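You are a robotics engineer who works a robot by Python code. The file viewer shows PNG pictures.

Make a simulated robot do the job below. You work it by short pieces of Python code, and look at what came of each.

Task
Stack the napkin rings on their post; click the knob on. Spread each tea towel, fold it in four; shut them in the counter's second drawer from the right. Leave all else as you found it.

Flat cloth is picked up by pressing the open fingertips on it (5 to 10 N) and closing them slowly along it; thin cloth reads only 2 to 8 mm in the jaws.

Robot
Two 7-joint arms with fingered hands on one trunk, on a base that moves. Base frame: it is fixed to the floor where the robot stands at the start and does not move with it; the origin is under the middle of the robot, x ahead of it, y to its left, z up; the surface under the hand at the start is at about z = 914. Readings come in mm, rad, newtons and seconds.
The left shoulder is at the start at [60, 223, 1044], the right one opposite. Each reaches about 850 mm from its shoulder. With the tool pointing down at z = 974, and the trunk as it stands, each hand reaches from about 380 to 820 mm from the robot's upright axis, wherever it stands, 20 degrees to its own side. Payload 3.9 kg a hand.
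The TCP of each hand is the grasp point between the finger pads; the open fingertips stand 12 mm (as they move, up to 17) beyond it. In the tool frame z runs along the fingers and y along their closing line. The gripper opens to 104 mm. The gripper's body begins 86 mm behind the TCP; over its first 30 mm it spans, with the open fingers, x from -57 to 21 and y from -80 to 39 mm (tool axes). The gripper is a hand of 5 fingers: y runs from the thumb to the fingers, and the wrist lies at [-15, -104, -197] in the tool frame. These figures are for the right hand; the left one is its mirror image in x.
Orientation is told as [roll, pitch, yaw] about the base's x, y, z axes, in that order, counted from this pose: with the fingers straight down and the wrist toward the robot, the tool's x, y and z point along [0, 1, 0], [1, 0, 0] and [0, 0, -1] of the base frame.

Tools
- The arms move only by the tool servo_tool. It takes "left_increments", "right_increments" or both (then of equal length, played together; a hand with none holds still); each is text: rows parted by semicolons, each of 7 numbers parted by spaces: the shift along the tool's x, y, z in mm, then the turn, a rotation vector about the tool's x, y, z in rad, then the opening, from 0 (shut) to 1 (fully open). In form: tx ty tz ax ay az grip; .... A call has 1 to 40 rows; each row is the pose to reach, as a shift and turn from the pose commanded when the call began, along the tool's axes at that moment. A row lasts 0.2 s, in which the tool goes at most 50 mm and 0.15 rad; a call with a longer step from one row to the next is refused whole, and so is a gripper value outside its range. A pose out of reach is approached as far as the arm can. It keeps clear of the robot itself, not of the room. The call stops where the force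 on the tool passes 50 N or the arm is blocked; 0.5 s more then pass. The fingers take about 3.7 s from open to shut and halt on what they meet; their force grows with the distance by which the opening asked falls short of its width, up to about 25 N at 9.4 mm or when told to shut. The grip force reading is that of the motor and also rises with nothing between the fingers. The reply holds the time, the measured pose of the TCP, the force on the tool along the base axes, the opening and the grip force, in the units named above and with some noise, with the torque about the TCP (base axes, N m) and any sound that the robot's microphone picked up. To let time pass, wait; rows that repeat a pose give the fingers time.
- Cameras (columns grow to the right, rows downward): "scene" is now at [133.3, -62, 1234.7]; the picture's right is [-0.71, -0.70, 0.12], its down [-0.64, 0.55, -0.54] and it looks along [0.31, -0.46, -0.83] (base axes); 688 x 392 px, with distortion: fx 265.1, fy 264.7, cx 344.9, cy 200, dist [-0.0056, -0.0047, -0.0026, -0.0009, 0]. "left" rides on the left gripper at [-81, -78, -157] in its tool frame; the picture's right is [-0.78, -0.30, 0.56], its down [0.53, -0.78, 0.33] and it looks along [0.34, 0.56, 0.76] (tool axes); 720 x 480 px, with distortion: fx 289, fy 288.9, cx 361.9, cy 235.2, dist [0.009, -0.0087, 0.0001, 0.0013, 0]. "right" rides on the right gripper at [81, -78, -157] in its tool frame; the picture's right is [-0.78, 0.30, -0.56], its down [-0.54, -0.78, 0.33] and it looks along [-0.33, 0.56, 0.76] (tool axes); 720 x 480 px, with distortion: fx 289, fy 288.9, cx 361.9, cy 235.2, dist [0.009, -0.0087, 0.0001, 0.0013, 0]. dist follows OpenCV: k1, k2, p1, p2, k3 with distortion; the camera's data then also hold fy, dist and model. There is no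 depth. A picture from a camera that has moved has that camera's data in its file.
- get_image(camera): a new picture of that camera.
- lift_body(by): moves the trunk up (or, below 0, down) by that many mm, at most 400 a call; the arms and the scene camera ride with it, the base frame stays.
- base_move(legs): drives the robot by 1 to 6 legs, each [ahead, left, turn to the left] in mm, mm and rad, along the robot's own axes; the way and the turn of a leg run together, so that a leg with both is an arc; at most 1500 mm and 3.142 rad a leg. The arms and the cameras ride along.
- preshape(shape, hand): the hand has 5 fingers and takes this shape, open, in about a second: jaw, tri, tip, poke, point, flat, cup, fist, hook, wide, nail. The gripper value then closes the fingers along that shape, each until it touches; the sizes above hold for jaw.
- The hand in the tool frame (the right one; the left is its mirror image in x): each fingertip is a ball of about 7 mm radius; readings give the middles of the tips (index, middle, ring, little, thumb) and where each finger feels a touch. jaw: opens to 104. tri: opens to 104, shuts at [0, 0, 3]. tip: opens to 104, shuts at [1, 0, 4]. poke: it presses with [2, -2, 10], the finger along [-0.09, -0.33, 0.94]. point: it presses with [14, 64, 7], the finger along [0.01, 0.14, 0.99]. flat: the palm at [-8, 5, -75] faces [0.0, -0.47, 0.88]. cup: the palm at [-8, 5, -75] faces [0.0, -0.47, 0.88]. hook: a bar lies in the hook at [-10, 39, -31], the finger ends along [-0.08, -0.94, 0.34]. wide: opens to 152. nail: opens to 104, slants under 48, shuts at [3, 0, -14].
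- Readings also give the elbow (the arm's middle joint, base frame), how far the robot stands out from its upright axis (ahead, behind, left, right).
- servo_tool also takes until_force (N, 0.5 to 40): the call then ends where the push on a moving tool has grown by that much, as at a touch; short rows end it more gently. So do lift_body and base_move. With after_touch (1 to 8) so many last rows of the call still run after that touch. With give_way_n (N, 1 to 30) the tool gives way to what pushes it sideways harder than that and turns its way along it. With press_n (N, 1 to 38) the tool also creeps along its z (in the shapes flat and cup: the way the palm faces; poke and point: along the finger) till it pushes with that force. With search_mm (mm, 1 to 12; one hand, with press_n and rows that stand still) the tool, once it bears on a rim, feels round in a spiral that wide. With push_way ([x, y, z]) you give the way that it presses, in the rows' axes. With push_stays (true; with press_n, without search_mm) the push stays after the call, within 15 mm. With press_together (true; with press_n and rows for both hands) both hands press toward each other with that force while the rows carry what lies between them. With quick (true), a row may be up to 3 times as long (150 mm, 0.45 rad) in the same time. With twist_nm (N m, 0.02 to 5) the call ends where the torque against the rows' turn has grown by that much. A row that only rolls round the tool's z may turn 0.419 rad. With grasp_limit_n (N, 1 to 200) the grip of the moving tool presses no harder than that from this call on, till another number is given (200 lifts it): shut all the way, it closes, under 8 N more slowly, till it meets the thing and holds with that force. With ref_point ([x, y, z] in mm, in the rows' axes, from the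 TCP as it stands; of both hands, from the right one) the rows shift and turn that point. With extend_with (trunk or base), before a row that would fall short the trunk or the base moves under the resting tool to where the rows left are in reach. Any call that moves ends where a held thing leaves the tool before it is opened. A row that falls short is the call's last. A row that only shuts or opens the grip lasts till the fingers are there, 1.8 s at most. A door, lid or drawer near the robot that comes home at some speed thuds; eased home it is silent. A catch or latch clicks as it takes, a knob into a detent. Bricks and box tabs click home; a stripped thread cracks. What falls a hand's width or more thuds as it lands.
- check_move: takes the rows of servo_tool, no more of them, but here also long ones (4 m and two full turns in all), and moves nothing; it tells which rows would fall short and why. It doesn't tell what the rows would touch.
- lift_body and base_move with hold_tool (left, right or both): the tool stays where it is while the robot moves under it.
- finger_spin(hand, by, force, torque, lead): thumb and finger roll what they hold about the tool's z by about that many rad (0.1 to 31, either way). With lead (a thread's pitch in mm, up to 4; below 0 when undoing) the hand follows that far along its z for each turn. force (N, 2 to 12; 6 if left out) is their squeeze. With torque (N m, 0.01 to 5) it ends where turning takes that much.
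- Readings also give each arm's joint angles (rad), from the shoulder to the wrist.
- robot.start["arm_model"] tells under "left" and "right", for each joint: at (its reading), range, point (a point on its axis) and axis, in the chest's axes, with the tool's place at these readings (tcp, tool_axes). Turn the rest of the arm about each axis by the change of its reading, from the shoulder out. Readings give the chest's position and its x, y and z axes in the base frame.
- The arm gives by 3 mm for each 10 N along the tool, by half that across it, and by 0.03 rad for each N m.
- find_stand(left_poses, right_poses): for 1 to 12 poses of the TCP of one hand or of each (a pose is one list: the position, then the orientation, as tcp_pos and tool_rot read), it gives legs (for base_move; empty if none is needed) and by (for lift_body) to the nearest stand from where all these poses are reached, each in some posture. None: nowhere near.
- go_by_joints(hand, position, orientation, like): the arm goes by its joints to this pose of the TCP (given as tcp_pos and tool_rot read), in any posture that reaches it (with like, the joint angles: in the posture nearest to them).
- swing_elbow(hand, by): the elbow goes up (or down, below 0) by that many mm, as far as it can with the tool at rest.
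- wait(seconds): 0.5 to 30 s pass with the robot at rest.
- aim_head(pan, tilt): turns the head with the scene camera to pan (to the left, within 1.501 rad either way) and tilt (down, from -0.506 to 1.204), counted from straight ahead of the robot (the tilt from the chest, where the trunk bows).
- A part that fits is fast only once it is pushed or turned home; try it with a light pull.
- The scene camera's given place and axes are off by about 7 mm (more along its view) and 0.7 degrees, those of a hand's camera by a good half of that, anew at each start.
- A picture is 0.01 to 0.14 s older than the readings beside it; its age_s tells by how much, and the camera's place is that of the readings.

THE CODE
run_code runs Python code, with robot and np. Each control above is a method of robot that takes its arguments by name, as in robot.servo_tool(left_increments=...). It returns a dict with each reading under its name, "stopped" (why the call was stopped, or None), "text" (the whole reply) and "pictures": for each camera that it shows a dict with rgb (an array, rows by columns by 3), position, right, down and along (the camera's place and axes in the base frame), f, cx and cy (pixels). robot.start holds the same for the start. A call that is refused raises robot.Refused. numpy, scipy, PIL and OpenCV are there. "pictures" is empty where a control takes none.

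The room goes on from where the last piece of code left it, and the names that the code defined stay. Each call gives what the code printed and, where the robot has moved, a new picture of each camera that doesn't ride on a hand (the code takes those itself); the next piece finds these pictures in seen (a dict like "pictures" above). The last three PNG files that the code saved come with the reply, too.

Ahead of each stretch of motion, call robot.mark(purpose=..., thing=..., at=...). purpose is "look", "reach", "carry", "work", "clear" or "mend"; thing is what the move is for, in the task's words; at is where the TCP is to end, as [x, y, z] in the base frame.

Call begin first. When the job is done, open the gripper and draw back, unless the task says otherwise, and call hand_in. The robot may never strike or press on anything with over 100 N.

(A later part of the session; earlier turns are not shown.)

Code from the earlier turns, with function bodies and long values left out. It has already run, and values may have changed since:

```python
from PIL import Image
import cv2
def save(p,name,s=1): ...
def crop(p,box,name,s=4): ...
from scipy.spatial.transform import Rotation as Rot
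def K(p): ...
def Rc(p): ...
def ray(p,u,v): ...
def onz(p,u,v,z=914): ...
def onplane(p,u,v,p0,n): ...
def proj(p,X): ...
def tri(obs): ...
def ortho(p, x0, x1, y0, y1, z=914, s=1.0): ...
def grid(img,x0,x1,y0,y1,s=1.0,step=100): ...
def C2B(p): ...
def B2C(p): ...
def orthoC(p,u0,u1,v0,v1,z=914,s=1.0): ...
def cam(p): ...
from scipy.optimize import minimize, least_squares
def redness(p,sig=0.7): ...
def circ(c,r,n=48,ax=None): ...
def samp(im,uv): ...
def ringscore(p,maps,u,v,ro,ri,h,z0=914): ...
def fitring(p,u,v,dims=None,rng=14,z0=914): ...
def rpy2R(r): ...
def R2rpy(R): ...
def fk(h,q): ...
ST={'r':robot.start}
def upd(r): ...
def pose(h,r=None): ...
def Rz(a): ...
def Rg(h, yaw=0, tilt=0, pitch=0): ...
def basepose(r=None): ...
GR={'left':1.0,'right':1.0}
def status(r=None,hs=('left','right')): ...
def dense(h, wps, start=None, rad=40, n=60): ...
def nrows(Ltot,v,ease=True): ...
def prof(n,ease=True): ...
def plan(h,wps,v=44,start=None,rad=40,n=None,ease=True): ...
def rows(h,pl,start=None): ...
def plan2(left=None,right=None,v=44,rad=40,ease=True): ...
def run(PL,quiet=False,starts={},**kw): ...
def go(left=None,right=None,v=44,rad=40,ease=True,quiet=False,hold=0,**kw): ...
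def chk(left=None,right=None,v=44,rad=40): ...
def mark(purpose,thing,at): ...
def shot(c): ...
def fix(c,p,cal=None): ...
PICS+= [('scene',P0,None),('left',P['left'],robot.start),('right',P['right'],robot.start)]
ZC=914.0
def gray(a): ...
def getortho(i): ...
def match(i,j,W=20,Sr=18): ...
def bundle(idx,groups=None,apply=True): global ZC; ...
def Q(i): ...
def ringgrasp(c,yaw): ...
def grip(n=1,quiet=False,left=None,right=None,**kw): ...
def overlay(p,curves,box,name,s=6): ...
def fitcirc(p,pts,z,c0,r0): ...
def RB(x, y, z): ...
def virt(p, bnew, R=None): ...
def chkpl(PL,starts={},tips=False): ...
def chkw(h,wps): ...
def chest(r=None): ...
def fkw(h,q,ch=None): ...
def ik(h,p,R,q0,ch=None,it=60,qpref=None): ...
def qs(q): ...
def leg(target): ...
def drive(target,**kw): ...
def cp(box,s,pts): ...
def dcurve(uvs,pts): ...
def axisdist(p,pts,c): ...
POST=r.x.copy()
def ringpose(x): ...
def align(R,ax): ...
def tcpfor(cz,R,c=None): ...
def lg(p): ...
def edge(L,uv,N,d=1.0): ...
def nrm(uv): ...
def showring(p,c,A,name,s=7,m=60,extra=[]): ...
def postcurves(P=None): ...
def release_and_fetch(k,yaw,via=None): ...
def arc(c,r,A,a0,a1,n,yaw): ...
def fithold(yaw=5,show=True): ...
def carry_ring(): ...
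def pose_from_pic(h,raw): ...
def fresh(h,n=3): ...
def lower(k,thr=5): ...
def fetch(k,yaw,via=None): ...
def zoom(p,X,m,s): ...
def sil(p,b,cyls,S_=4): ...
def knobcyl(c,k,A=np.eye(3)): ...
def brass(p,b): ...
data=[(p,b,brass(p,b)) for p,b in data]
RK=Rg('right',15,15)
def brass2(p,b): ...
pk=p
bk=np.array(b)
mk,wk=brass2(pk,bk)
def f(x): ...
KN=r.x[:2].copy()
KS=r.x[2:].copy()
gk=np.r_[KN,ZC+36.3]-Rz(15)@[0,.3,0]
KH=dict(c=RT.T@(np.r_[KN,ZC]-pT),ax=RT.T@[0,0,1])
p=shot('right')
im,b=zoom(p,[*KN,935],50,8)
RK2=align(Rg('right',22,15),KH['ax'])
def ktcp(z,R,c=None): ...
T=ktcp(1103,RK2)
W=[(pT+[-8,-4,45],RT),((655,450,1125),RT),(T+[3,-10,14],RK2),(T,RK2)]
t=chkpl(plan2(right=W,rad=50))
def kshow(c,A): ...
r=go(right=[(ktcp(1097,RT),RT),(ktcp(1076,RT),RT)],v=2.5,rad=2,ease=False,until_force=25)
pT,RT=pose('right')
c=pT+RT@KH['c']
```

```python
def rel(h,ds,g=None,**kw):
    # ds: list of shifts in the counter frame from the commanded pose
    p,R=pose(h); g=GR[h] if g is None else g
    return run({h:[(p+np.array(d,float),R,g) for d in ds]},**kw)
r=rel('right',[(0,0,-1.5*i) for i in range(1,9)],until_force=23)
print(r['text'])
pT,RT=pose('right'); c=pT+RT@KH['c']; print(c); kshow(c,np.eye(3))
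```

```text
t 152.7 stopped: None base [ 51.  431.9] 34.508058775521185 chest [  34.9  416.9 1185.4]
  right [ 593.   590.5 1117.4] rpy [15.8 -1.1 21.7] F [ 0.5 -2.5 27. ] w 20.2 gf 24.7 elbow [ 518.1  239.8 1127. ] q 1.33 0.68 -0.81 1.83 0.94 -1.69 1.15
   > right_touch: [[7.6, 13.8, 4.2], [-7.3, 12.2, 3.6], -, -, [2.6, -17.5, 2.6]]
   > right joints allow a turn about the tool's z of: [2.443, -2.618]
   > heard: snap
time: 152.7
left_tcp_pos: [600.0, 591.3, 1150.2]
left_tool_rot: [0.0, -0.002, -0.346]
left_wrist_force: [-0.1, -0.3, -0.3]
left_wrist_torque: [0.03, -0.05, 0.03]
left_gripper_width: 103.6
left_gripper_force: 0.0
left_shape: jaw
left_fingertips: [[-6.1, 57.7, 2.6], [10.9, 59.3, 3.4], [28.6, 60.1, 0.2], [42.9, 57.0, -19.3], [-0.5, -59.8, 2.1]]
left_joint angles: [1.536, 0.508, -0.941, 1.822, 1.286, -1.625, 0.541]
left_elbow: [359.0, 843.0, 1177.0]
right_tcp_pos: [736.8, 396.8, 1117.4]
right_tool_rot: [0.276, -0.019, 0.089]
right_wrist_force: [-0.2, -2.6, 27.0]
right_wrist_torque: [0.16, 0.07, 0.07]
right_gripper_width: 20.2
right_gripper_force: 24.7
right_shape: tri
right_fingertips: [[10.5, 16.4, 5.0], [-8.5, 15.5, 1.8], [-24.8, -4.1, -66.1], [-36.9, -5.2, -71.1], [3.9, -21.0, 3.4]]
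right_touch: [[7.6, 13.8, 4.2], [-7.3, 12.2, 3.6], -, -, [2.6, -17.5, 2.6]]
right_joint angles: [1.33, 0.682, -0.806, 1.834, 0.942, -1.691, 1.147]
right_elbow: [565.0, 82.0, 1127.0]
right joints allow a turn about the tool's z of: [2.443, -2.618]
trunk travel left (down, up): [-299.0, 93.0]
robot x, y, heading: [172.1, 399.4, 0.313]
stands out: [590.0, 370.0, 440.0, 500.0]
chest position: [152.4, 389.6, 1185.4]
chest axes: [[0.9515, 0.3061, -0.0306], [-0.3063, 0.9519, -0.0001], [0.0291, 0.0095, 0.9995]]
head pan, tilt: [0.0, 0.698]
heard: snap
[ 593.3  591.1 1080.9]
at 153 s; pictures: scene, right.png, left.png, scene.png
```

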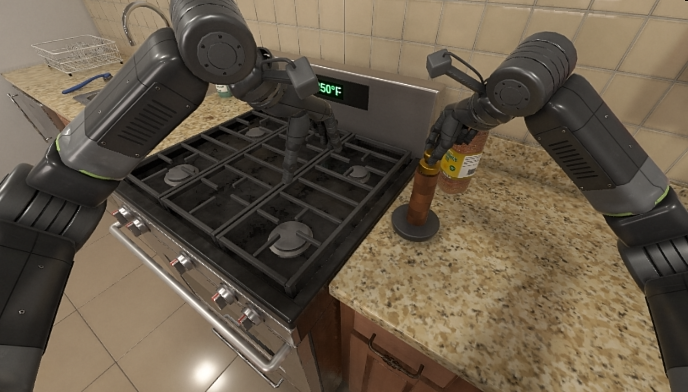

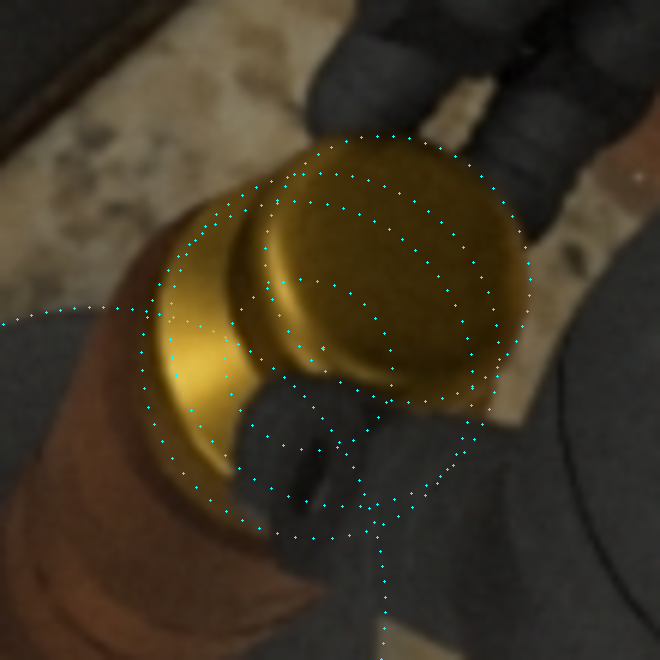

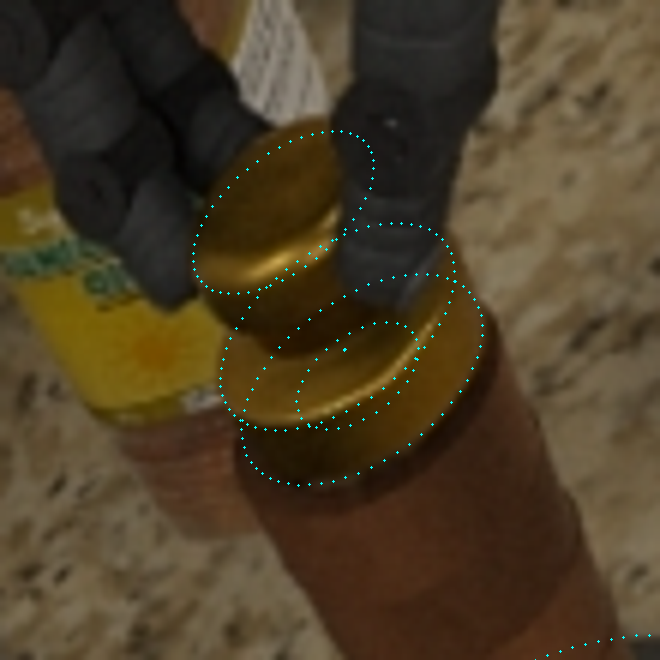

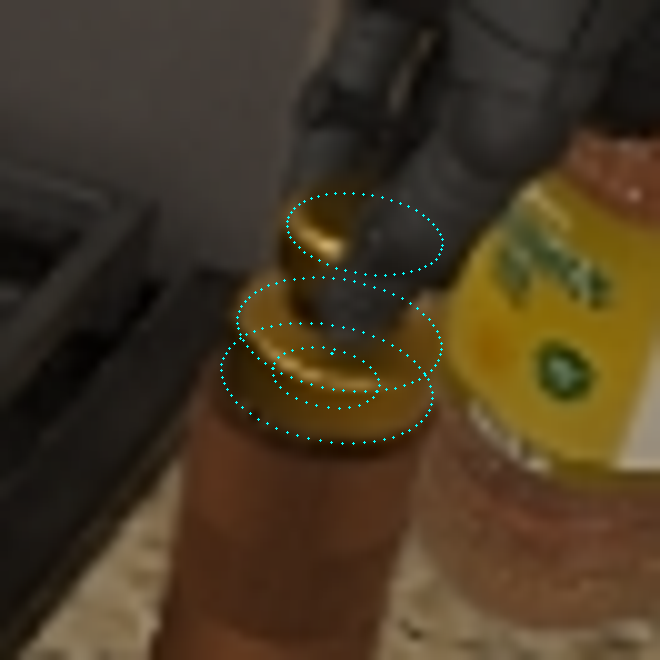

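```python
r=rel('right',[(0,0,z) for z in(6,12,17,20,22,22,22)])
pT,RT=pose('right'); c=pT+RT@KH['c']; print(c); kshow(c,np.eye(3))
```

```text
t 154.2 stopped: None base [ 51.  431.9] 34.508058775521185 chest [  39.   418.6 1185.2]
  right [ 593.6  591.7 1119.7] rpy [14.9  0.  21.8] F [ 0.5 -0.5 -6.6] w 19.8 gf 25.2 elbow [ 518.6  245.1 1131. ] q 1.35 0.67 -0.81 1.82 0.95 -1.72 1.14
   > right_touch: [[8.3, 13.6, 3.7], [-7.8, 12.4, 3.7], -, -, [0.2, -16.0, 2.5]]
   > right joints allow a turn about the tool's z of: [2.269, -2.618]
[ 593.4  591.5 1083.2]
at 154 s; pictures: scene, right.png, left.png, scene.png
```

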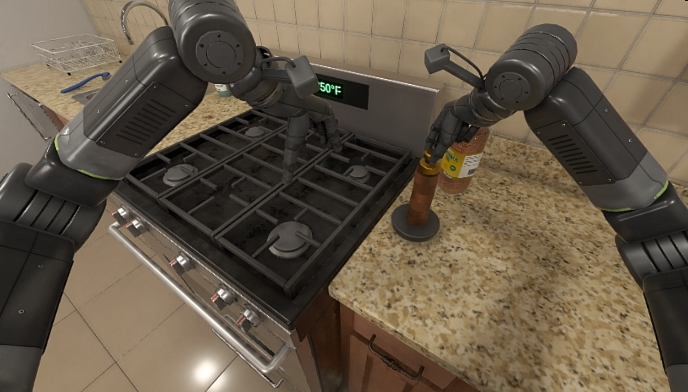

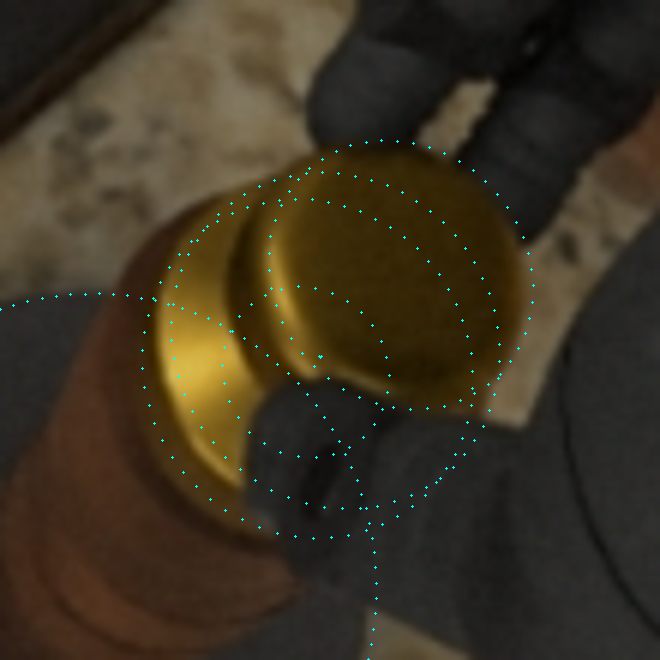

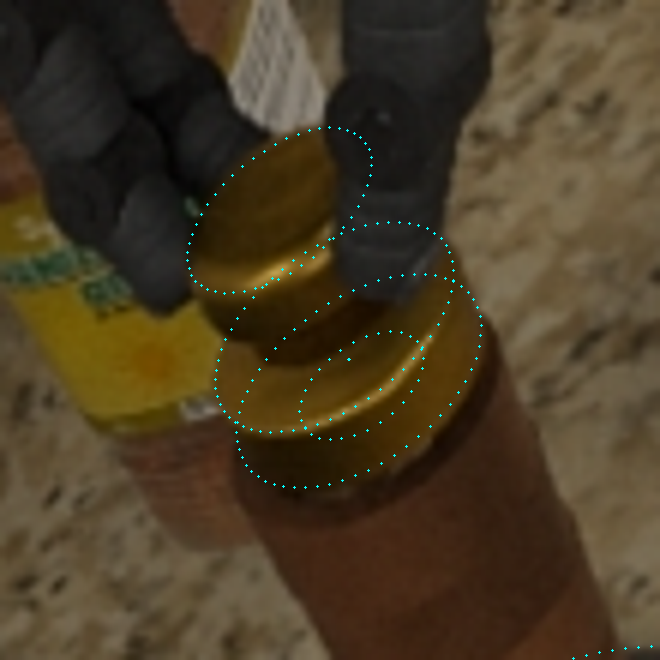

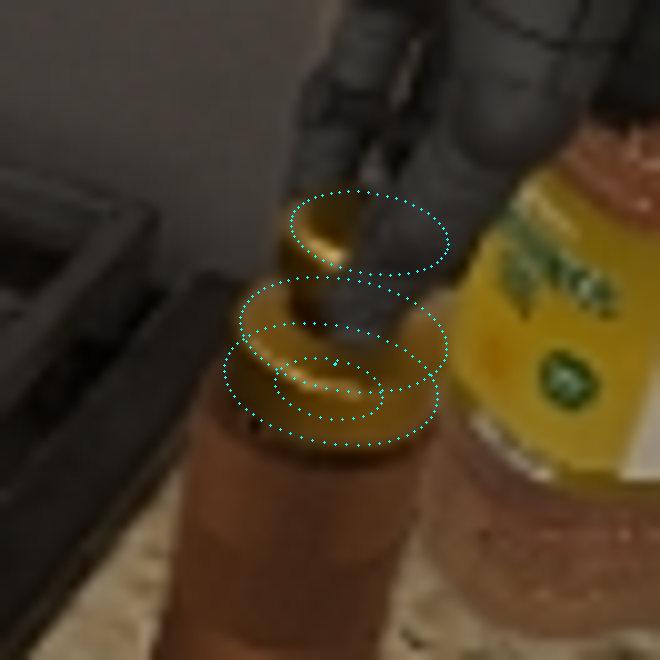

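```python
crop(Q(12),(150,0,330,135),'c1.png',7)
crop(Q(12),(320,0,500,135),'c2.png',7)
crop(Q(13),(440,0,688,80),'c3.png',5)
# wall: backsplash top back edge seen from two views
print('wall/backsplash corner',tri([(Q(9),1420/2,140/2),(Q(15),1392/2,174/2),(Q(0),893/2,226/2)]),tri([(Q(9),1294/2,278/2),(Q(15),1318/2,247/2),(Q(0),884/2,276/2)]))
print('backsplash foot',[onz(Q(9),u/2,v/2,ZC) for u,v in[(20,658),(400,545),(700,458),(1200,303)]])
for nm,obs in dict(D2L=[(Q(0),697/2,697/2),(Q(6),657/2,417/2),(Q(10),403,338)],D2R=[(Q(0),801/2,657/2),(Q(6),751/2,378/2),(Q(10),459,329)],
   D2barL=[(Q(0),706/2,726/2),(Q(6),668/2,439/2),(Q(10),408,352)],D2barR=[(Q(0),811/2,686/2),(Q(6),760/2,399/2),(Q(10),465,343)]).items(): print(nm,tri(obs))
```

```text
wall/backsplash corner (array([ 978.2, -839.5, 1012.1]), [3.8, 3.2, 2.2]) (array([ 975.7, -851.3,  906.5]), [2.1, 3.8, 2.3])
backsplash foot [array([960.8, -36.6, 913.8]), array([ 961.7, -177.7,  913.8]), array([ 961.6, -326.2,  913.8]), array([ 969.8, -724.1,  913.8])]
D2L (array([ 366.4, -169.6,  776.7]), [0.7, 0.5, 0.9])
D2R (array([ 370.9, -288.5,  768.9]), [0.5, 1.2, 1.0])
D2barL (array([ 340.1, -168.2,  777.9]), [1.6, 1.1, 1.4])
D2barR (array([ 334.3, -270.3,  793. ]), [1.7, 0.8, 2.1])
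at 154 s; pictures: c1.png, c2.png, c3.png
```

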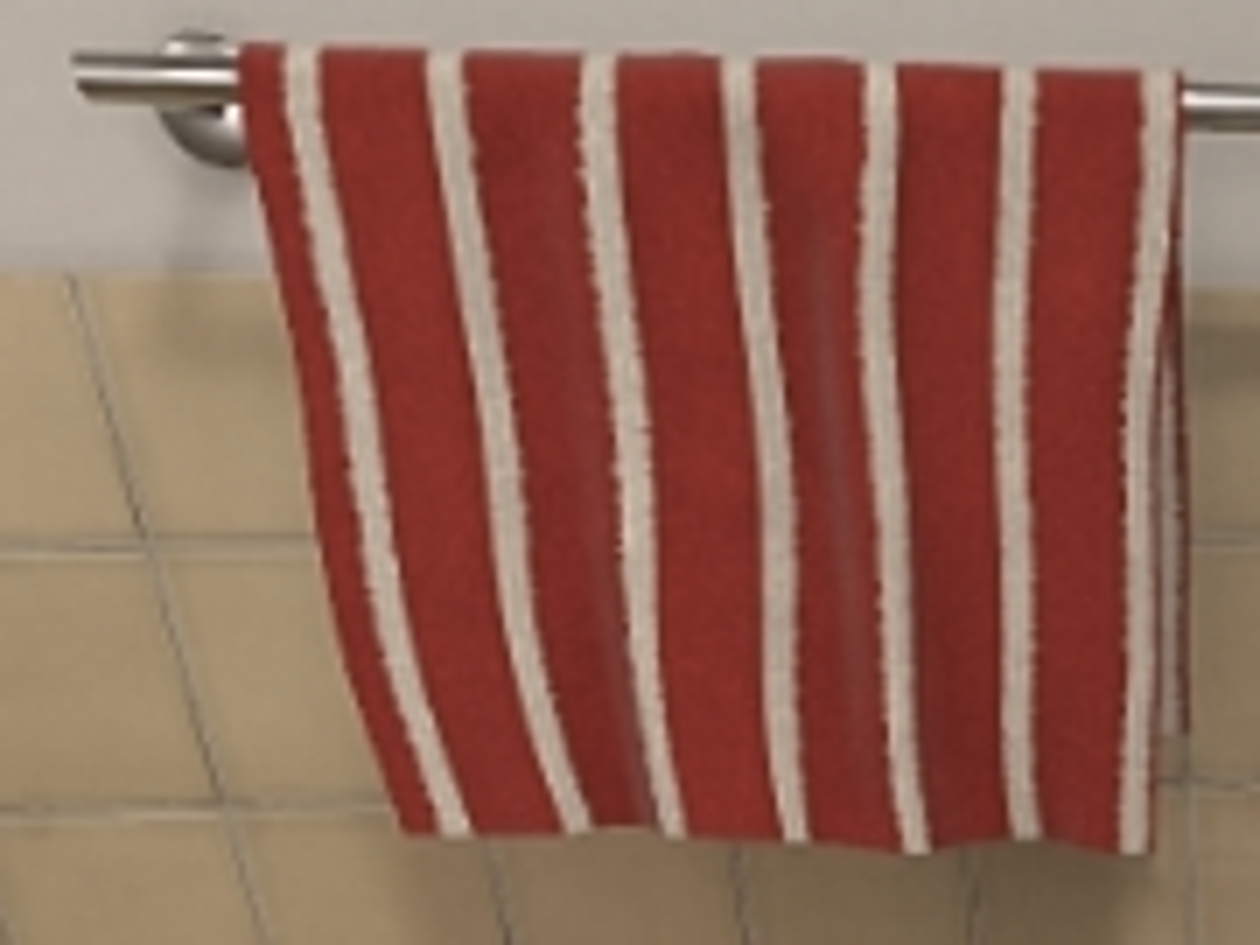

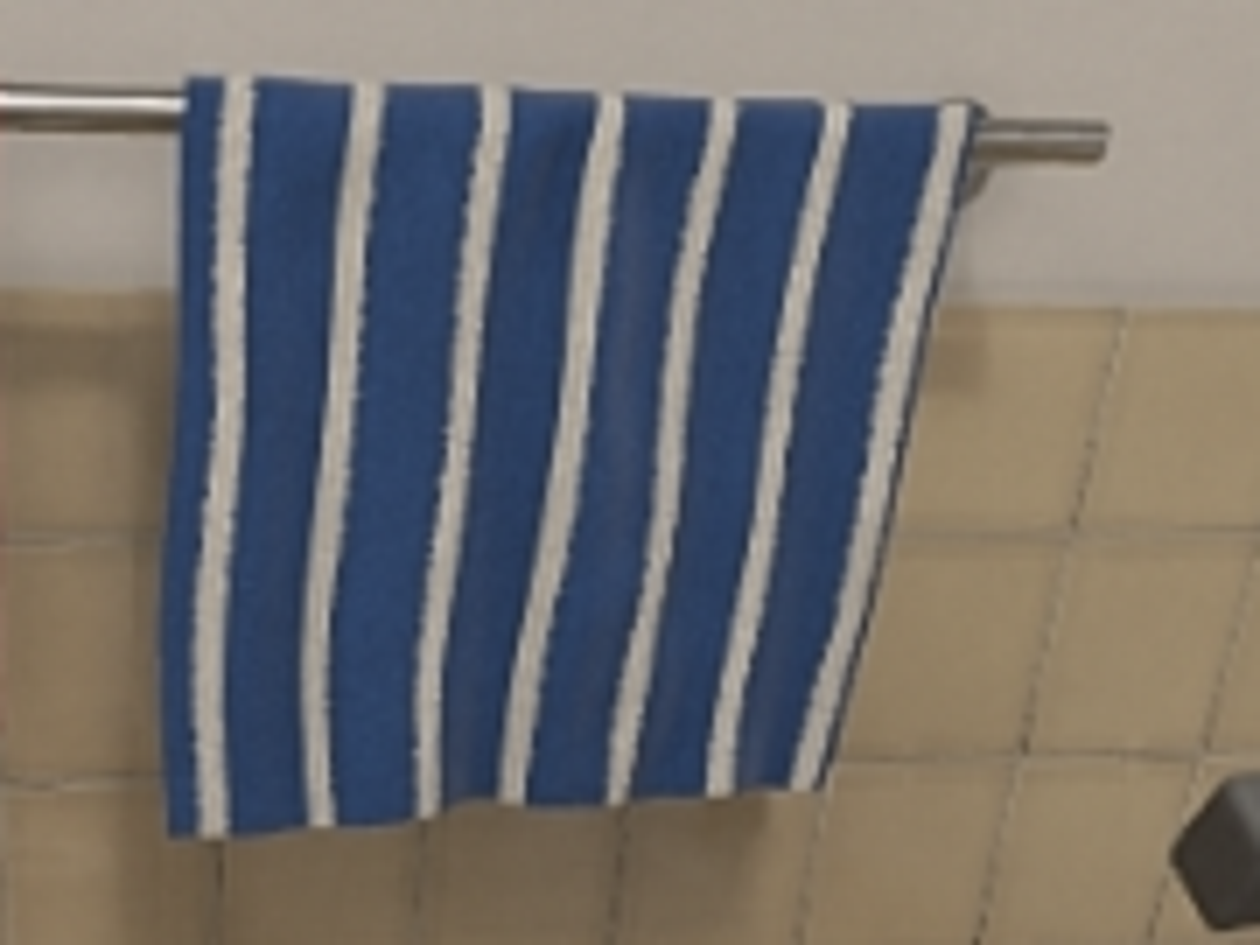

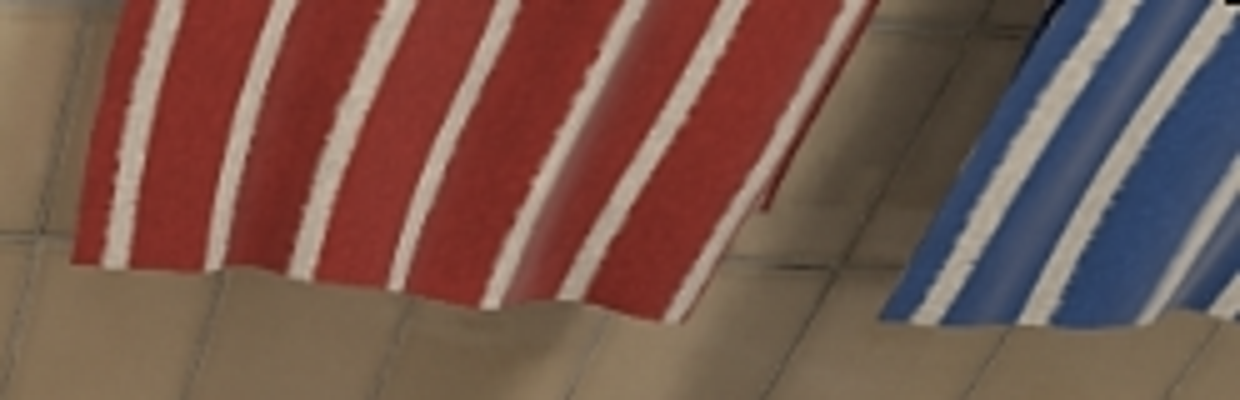

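```python
def o(i,box,s,a,b): return (Q(i),*cp(box,s,[(a,b)])[0])
def o4(a,b): return o(4,(160,100),4,a,b)
T_={'redBL':[o(12,(150,0),7,403,833),o(13,(440,0),5,72,262)],
'redBR':[o(12,(150,0),7,1152,853),o(13,(440,0),5,686,322),o4(606,536)],
'redBackR':[o(12,(150,0),7,1190,735),o(13,(440,0),5,768,210),o4(635,467)],
'blBL':[o(12,(320,0),7,168,836),o(13,(440,0),5,878,318),o4(731,534)],
'blBR':[o(12,(320,0),7,824,790),o4(1120,538),(Q(5),204/2-.5,184/2-.5),(Q(0),764/2-.5,85/2-.5)],
'railL':[o(12,(150,0),7,76,77),o4(81,83)],'railR':[o(12,(320,0),7,1107,141),o4(1228,225)],
'redTL':[o(12,(150,0),7,240,44),o4(172,78)],'redTR':[o(12,(150,0),7,1184,73),o4(668,143)],'blTL':[o(12,(320,0),7,188,77),o4(766,154)],
'tile':[o(12,(150,0),7,1187,780),o(13,(440,0),5,838,266),o4(621,512)]}
for k_,v in T_.items(): print(k_,*tri(v))
for d in(900,915,930): print(d,[onplane(*x,[d,0,0],[1,0,0]) for x in(T_['railL'][0],T_['railL'][1],T_['redTL'][0],T_['redTR'][0],T_['blTL'][0],o(12,(320,0),7,974,102))])
# drawer fronts on the cabinet plane
for nm,(i,u,v) in dict(D2TL=(6,531,432),D2BL=(6,541,484),D2TR=(6,850,308),D2BR=(6,828,352),D2barL=(6,668,439),D2barR=(6,760,399),D2footL=(6,657,417),D2footR=(6,751,378)).items():
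    print(nm,[onplane(Q(i),u/2-.5,v/2-.5,[d,0,0],[1,0,0]) for d in(330,345,360,375)])
```

```text
redBL [ 873.5  235.2 1233.8] [0.1, 0.1]
redBR [ 874.9  -53.3 1218.1] [1.2, 0.2, 1.3]
redBackR [ 886.6  -70.7 1263.1] [1.3, 0.4, 1.2]
blBL [ 878.4 -138.9 1222.7] [1.1, 0.3, 0.9]
blBR [ 880.  -432.2 1234.2] [0.9, 0.9, 1.0, 0.7]
railL [ 880.7  279.6 1472.7] [0.5, 0.5]
railR [ 878.9 -497.7 1473.1] [0.7, 0.7]
redTL [ 879.1  228.1 1482.3] [0.5, 0.5]
redTR [ 882.8  -75.8 1482.1] [0.2, 0.2]
blTL [ 882.2 -143.3 1482.9] [0.7, 0.7]
tile [ 812.7  -61.1 1253.5] [7.1, 4.4, 11.4]
900 [array([ 900. ,  287.4, 1474.1]), array([ 900. ,  286.5, 1476.8]), array([ 900.,  234., 1484.]), array([ 900. ,  -77.4, 1483.5]), array([ 900. , -146.9, 1484.2]), array([ 900. , -452.3, 1485.1])]
915 [array([ 915. ,  293. , 1475.1]), array([ 915. ,  292.3, 1479.9]), array([ 915. ,  238.6, 1485.3]), array([ 915. ,  -78.6, 1484.7]), array([ 915. , -149.4, 1485.4]), array([ 915. , -460.5, 1486.4])]
930 [array([ 930. ,  298.6, 1476.2]), array([ 930. ,  298.1, 1483. ]), array([ 930. ,  243.2, 1486.5]), array([ 930. ,  -79.8, 1485.9]), array([ 930. , -151.9, 1486.6]), array([ 930. , -468.7, 1487.6])]
D2TL [array([330. , -42.4, 906. ]), array([345. , -44.3, 879.6]), array([360. , -46.2, 853.2]), array([375. , -48.1, 826.8])]
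D2BL [array([330. , -39.2, 818.3]), array([345. , -40.8, 785. ]), array([360. , -42.5, 751.6]), array([375. , -44.1, 718.3])]
D2TR [array([ 330. , -329.2,  910.9]), array([ 345. , -353.8,  884.9]), array([ 360. , -378.4,  858.9]), array([ 375. , -403. ,  832.9])]
D2BR [array([ 330. , -333.1,  845.5]), array([ 345. , -358.1,  814.3]), array([ 360. , -383. ,  783.1]), array([ 375. , -407.9,  751.9])]
D2barL [array([ 330. , -160. ,  801.8]), array([ 345. , -171.3,  767.2]), array([ 360. , -182.5,  732.6]), array([ 375. , -193.7,  697.9])]
D2barR [array([ 330. , -263.8,  804.3]), array([ 345. , -283.3,  769.9]), array([ 360. , -302.7,  735.4]), array([ 375. , -322.1,  701. ])]
D2footL [array([ 330. , -144.4,  853.9]), array([ 345. , -154.4,  823.4]), array([ 360. , -164.4,  792.9]), array([ 375. , -174.4,  762.4])]
D2footR [array([ 330. , -239.3,  856. ]), array([ 345. , -256.8,  825.6]), array([ 360. , -274.3,  795.2]), array([ 375. , -291.8,  764.9])]
at 154 s; pictures: none, as the robot has not moved
```

```python
def Rs(h,beta=50,pd=10,yaw=0):
    b=np.radians(beta); s=1 if h=='right' else -1
    z=np.array([np.cos(b),s*np.sin(b),0]); y=np.array([np.sin(b),-s*np.cos(b),0])
    return Rz(yaw)@Rot.from_euler('y',pd,degrees=True).as_matrix()@np.array([np.cross(y,z),y,z]).T
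mark('clear','knob',pose('right')[0]+[0,0,60])
p,R=pose('right')
run({'right':[(p+[0,0,-3],R,0),(p+[0,0,-3],R,.45)]},quiet=True)
if ST['r']['right_gripper_width']<42: grip(right=.45,quiet=True)
upd(robot.preshape(shape='tri',hand='left')); status()
a=basepose()[1]; p,R=pose('right')
Wr=[(p+[0,0,55],R,.45),(RB(560,-175,1250),Rs('right',50,15,a),.45)]
Wl=[(RB(560,175,1250),Rs('left',50,15,a),.45)]
bn=(65,90,0)
print(chkpl(plan2(Wl,Wr)))
print(chkpl({'left':[(*Wl[0][:2],.45),(*virt((874,215,1250),bn,Rs('left',50,15)),.45)],'right':[(*Wr[1][:2],.45),(*virt((875,-33,1236),bn,Rs('right',50,15)),.45)]}))
```

```text
t 156.8 stopped: None base [ 51.  431.9] 34.508058775521185 chest [  38.   418.3 1185.3]
  left [ 408.5  738.7 1149.4] rpy [ 0.   0.  -3.2] F [ 0.  -0.1  0.2] w 102.0 gf 0.1 elbow [ 103.6  910.4 1177. ] q 1.54 0.51 -0.94 1.83 1.29 -1.63 0.54
  right [ 593.6  591.6 1119.5] rpy [15.   0.  21.8] F [ 0.1 -0.5 -0.2] w 47.2 gf 0.0 elbow [ 518.6  245.1 1131. ] q 1.35 0.67 -0.81 1.82 0.95 -1.72 1.14
every row is in reach
every row is in reach
at 157 s; pictures: scene
```

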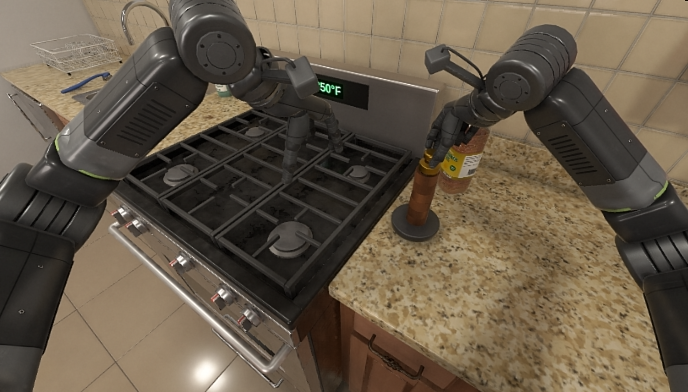

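```python
bn=(52,90,0)
print(chkpl({'left':[(*Wl[0][:2],.45),(*virt((874,215,1250),bn,Rs('left',50,15)),.45)],'right':[(*Wr[1][:2],.45),(*virt((875,-33,1236),bn,Rs('right',50,15)),.45)]}))
mark('reach','red tea towel',(875,-33,1236))
go(left=Wl,right=Wr)
drive(bn)
upd(robot.aim_head(pan=0.0,tilt=0.35))
ps=shot('scene'); save(ps,'s.png',2); pl=shot('left'); save(pl,'l.png',1.5); pr=shot('right'); save(pr,'r.png',1.5); print(len(PICS))
```

```text
every row is in reach
t 161.4 stopped: None base [ 51.  431.9] 34.508058775521185 chest [  37.4  418.7 1184.1]
  left [ 412.3  893.6 1250.5] rpy [-80.2  11.6  75.4] F [-0.1 -0.1 -0.1] w 46.8 gf 0.0 elbow [   7.9  923.6 1066. ] q 1.04 0.72 -0.42 2.08 0.67 -1.33 2.17
  right [ 610.5  605.6 1249.8] rpy [80.2 11.5 -6.5] F [ 0.6 -1.4 -1. ] w 47.2 gf 0.0 elbow [ 495.1  232.9 1052. ] q 1.02 0.64 -0.37 2.08 0.62 -1.39 2.13
   > left joints allow a turn about the tool's z of: [6.283, -1.396]
   > right joints allow a turn about the tool's z of: [1.396, -6.283]
t 164.1 stopped: None base [52.7 91.8] -0.38507094794594715 chest [  31.    94.5 1184.2]
  left [ 609.3  271.1 1251.2] rpy [-80.1  11.5  40.7] F [-0.2  0.2 -0.9] w 46.8 gf 0.0 elbow [ 294.9  527.  1066. ] q 1.04 0.72 -0.42 2.08 0.67 -1.33 2.17
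  right [ 608.5  -78.4 1249.8] rpy [ 80.2  11.5 -41.2] F [-0.4 -1.7 -1. ] w 47.2 gf 0.0 elbow [ 301.3 -318.3 1052. ] q 1.02 0.64 -0.37 2.08 0.62 -1.39 2.13
49
at 165 s; pictures: scene, s.png, l.png, r.png
```

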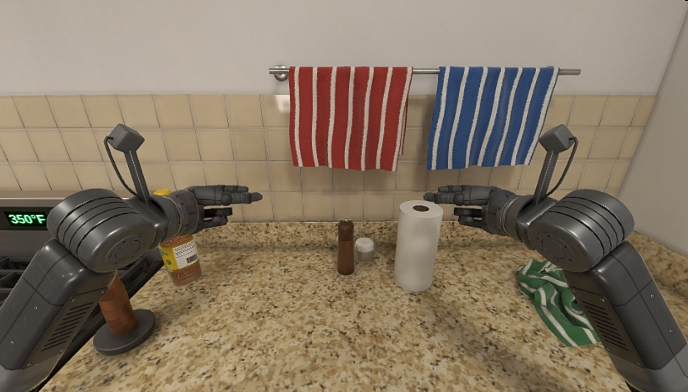

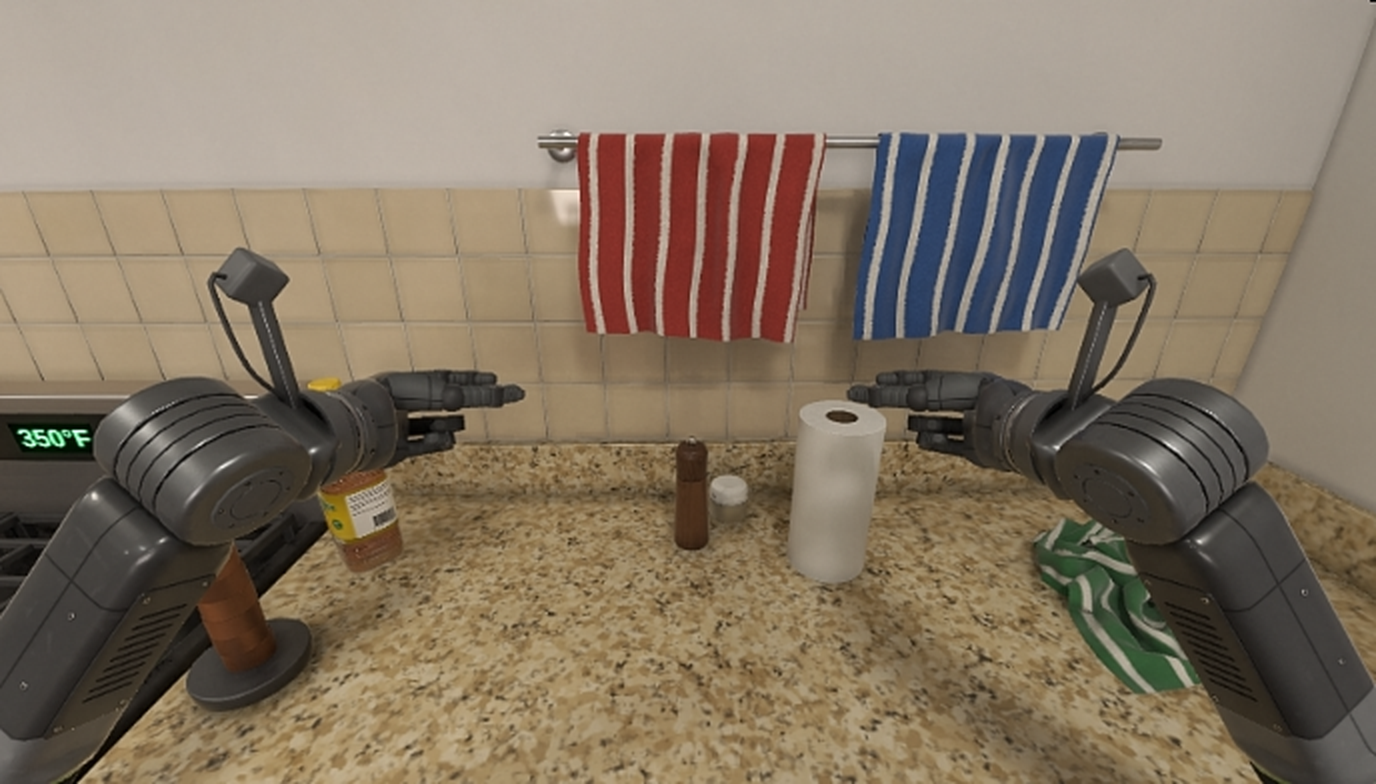

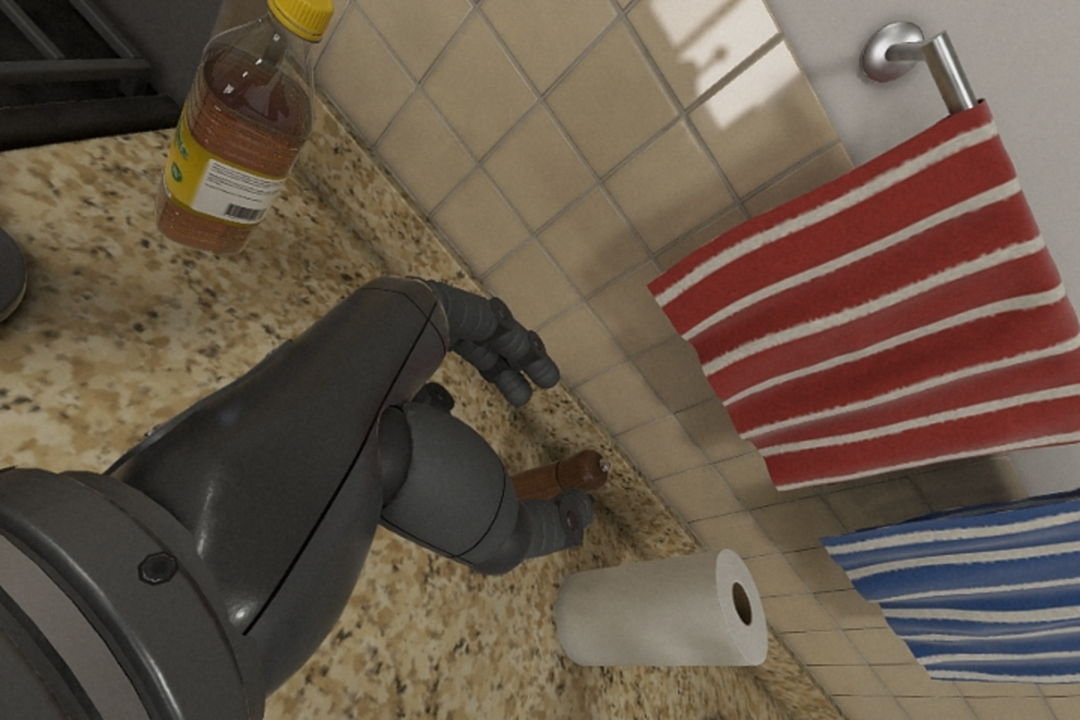

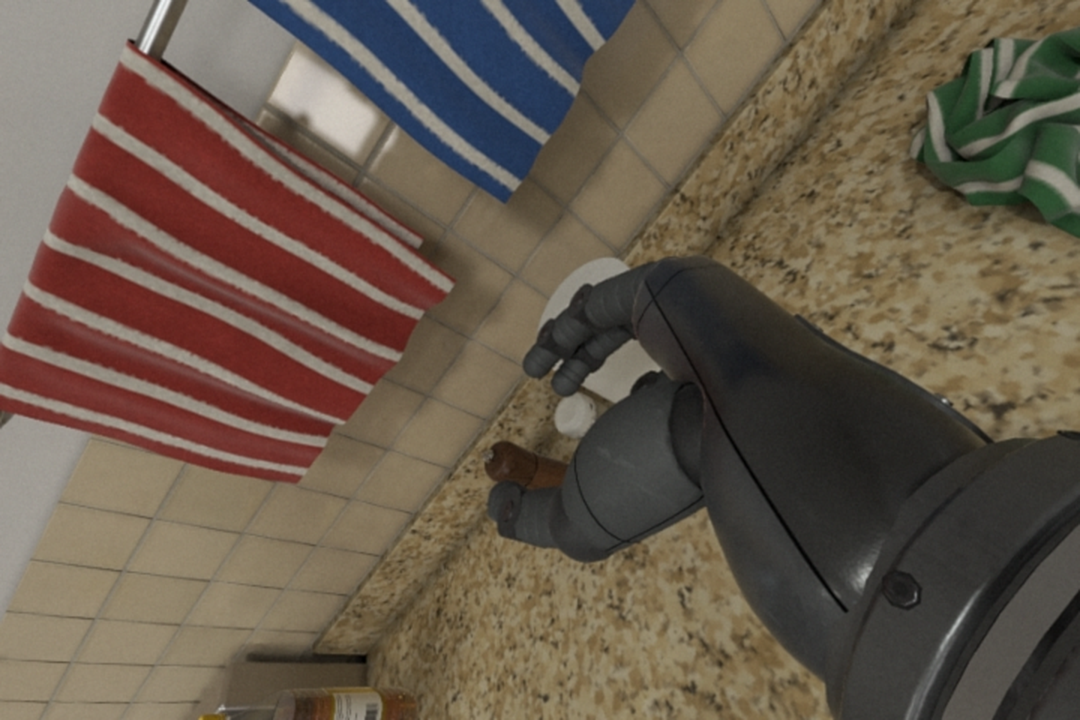

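```python
def mosaic(items,name,m=40,s=6,cols=3):
    ims=[];bs=[]
    for p,X in items:
        im,b=zoom(p,X,m,s); ims.append(im); bs.append(b)
    while len(ims)%cols: ims.append(np.zeros_like(ims[0]))
    Image.fromarray(np.vstack([np.hstack(ims[i:i+cols]) for i in range(0,len(ims),cols)])).save(name)
    global MOS; MOS=(items,bs,m,s,cols)
def mo(x,y):
    items,bs,m,s,cols=MOS; w=2*m*s; i=int(y//w)*cols+int(x//w); b=bs[i]
    return (items[i][0],b[0]+(x%w)/s-.5,b[1]+(y%w)/s-.5)
mosaic([(p,X) for X in([873.5,235,1234],[875,-53,1230]) for p in(ps,pl,pr)],'m.png',m=35,s=7)
```

```text
at 165 s; pictures: m.png
```

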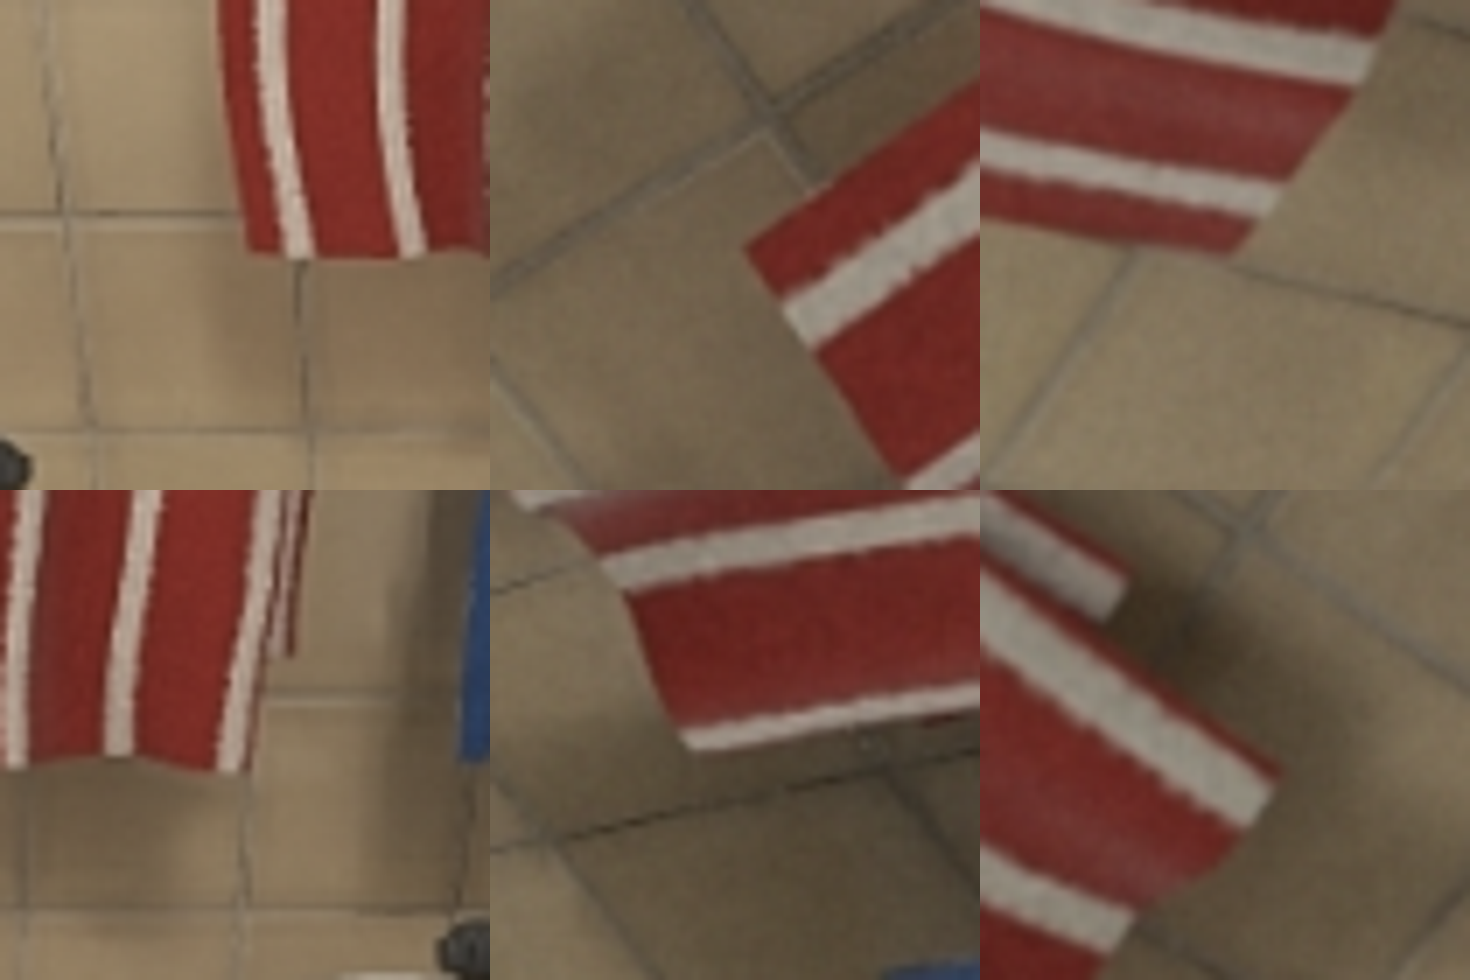

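```python
print('BL',*tri([mo(249,251),mo(742,249),mo(1236,256)]))
print('stripe1 outer',*tri([mo(285,257),mo(779,302),mo(1268,218)]),'inner',*tri([mo(315,258),mo(814,350),mo(1287,188)]))
print('stripe2 outer',*tri([mo(402,257),mo(905,484),mo(1358,87)]))
print('BR',*tri([mo(246,771),mo(695,753),mo(1283,772)]))
print('stripe7 inner',*tri([mo(217,772),mo(681,733),mo(1250,829)]),'stripe6',*tri([mo(133,755),mo(623,594),mo(1136,913)]))
print('back R',*tri([mo(295,657),mo(1132,577)]))
```

```text
BL [ 872.9  235.5 1233.8] [1.2, 0.2, 1.4]
stripe1 outer [ 872.5  221.6 1232.7] [0.1, 1.2, 1.2] inner [ 870.1  209.5 1233.5] [0.6, 1.4, 0.8]
stripe2 outer [ 867.7  174.6 1234. ] [0.3, 0.8, 0.7]
BR [ 875.2  -52.2 1218.4] [0.2, 0.4, 0.6]
stripe7 inner [ 869.4  -39.6 1219.9] [0.3, 1.2, 1.2] stripe6 [ 883.    -7.1 1223.7] [0.6, 0.9, 0.3]
back R [ 879.5  -69.  1263.9] [0.2, 0.2]
at 165 s; pictures: none, as the robot has not moved
```

```python
RL,RR=Rs('left',55,5),Rs('right',45,10)
mark('reach','red tea towel',(852,-30,1238))
Wl=[((825,250,1254),RL,.3),((862,244,1254),RL,.3)]
Wr=[((825,-62,1238),RR,.3),((866,-56,1238),RR,.3)]
t=chkpl(plan2(Wl,Wr)); assert t.count('every row')>=1,t
go(left=Wl,right=Wr,v=35,rad=20)
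def tips(h,r=None):
    r=r or ST['r']; p,R=pose(h,r); return np.array(r[h+'_fingertips'])@R.T+p
fresh('left');fresh('right'); print(tips('left')[[0,1,4]],tips('right')[[0,1,4]])
ps=shot('scene'); pl=shot('left'); pr=shot('right')
mosaic([(ps,(873,235,1250)),(pl,(873,235,1250)),(ps,(875,-52,1235)),(pr,(875,-52,1235))],'m.png',m=70,s=4,cols=2)
```

```text
t 168.4 stopped: None base [52.6 91.8] -0.38507094794594715 chest [  33.4   95.4 1184.8]
  left [ 862.5  243.7 1254.5] rpy [-87.1   3.9  35.1] F [-0.7  0.2 -0.2] w 32.4 gf 0.1 elbow [ 386.2  395.6 1138. ] q 1.41 0.28 -0.58 0.82 0.88 -0.55 1.45
  right [ 866.2  -56.5 1237.9] rpy [ 82.8   7.1 -45.3] F [-0.3 -1.5 -0.9] w 30.0 gf 0.1 elbow [ 385.9 -188.8 1128. ] q 1.38 0.21 -0.53 0.89 0.44 -0.70 1.79
   > left joints allow a turn about the tool's z of: [0.349, -0.698]
   > right joints allow a turn about the tool's z of: [0.698, -1.222]
[[ 882.6  253.7 1260.2]
 [ 882.3  253.7 1242.8]
 [ 843.8  227.6 1255.1]] [[ 886.4  -70.  1242.9]
 [ 882.7  -71.5 1224.8]
 [ 851.9  -39.2 1240.4]]
at 168 s; pictures: scene, m.png
```

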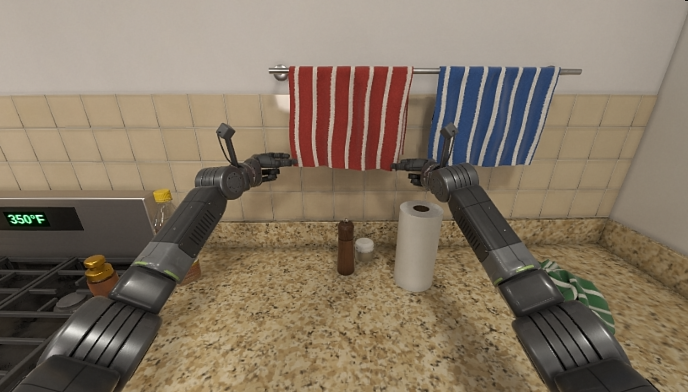

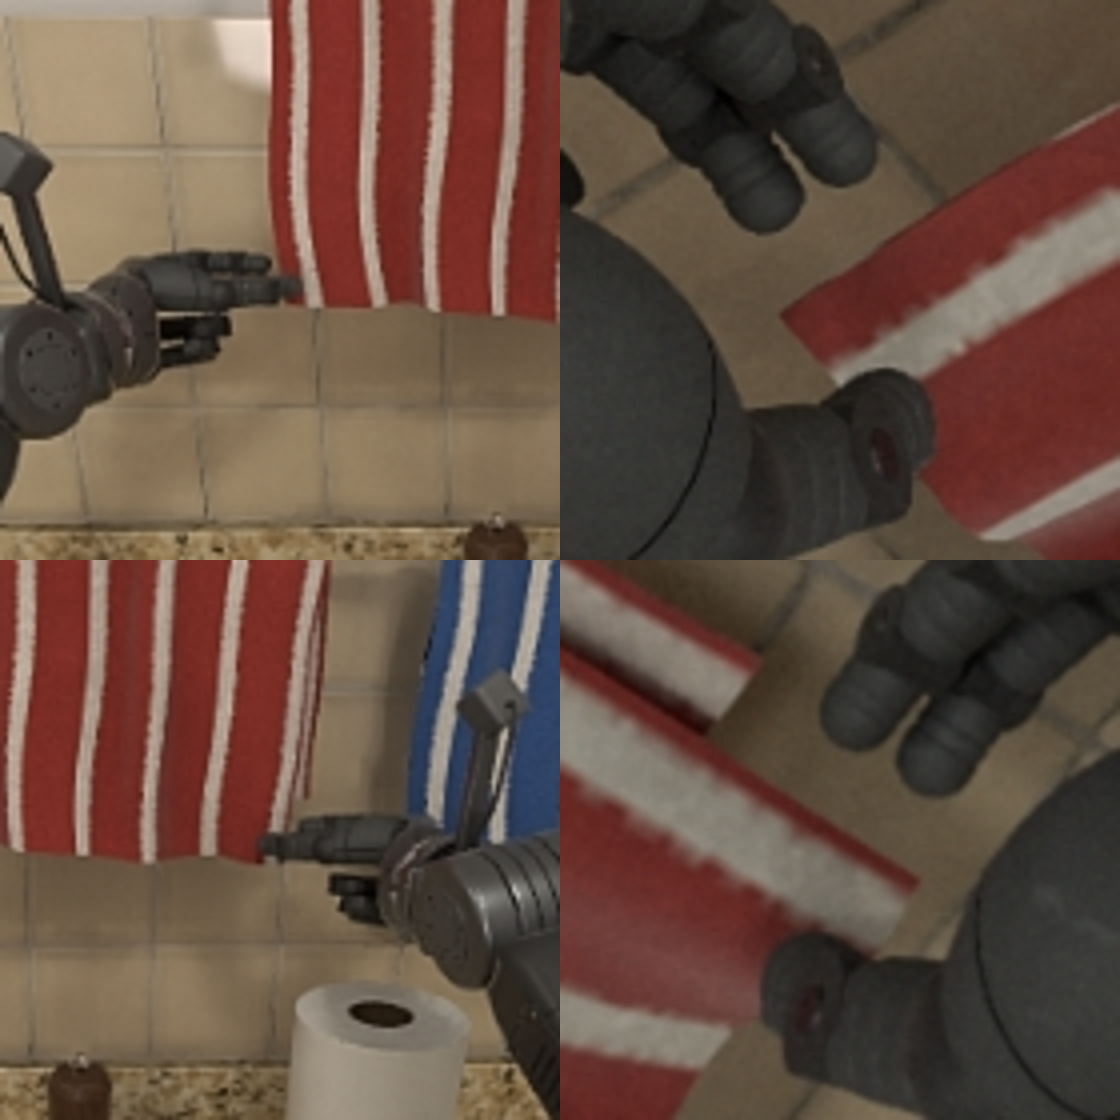

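```python
Wl=[((863,240,1234),),((863,216,1233),),((838,215,1234),),((838,213,1254),)]
Wr=[((866,-32,1238),),((848,-29,1238),)]
go(left=Wl,right=Wr,v=9,rad=4)
fresh('left');fresh('right'); print(tips('left')[[0,1,4]],tips('right')[[0,1,4]])
def look4(XL,XR,m=70,s=4):
    global ps,pl,pr
    ps=shot('scene'); pl=shot('left'); pr=shot('right')
    mosaic([(ps,XL),(pl,XL),(ps,XR),(pr,XR)],'m.png',m=m,s=s,cols=2)
look4((860,225,1255),(860,-42,1240))
```

```text
t 171.2 stopped: None base [52.6 91.8] -0.38507094794594715 chest [  33.3   95.5 1184.5]
  left [ 838.5  212.8 1254.8] rpy [-87.1   4.   35.1] F [ 0.1  0.3 -0.7] w 32.4 gf 0.1 elbow [ 381.8  396.4 1115. ] q 1.33 0.28 -0.58 1.02 0.67 -0.62 1.67
  right [ 848.1  -27.2 1238.9] rpy [ 82.8   7.1 -45.3] F [-0.4 -1.5 -0.9] w 30.0 gf 0.1 elbow [ 383.8 -185.2 1115. ] q 1.34 0.20 -0.56 1.02 0.35 -0.78 1.91
   > left joints allow a turn about the tool's z of: [1.222, -1.047]
   > right joints allow a turn about the tool's z of: [1.047, -1.396]
[[ 858.6  222.7 1260.4]
 [ 858.3  222.7 1243. ]
 [ 819.8  196.6 1255.3]] [[ 868.2  -40.4 1243.9]
 [ 864.5  -41.9 1225.8]
 [ 833.7   -9.6 1241.4]]
at 171 s; pictures: scene, m.png
```

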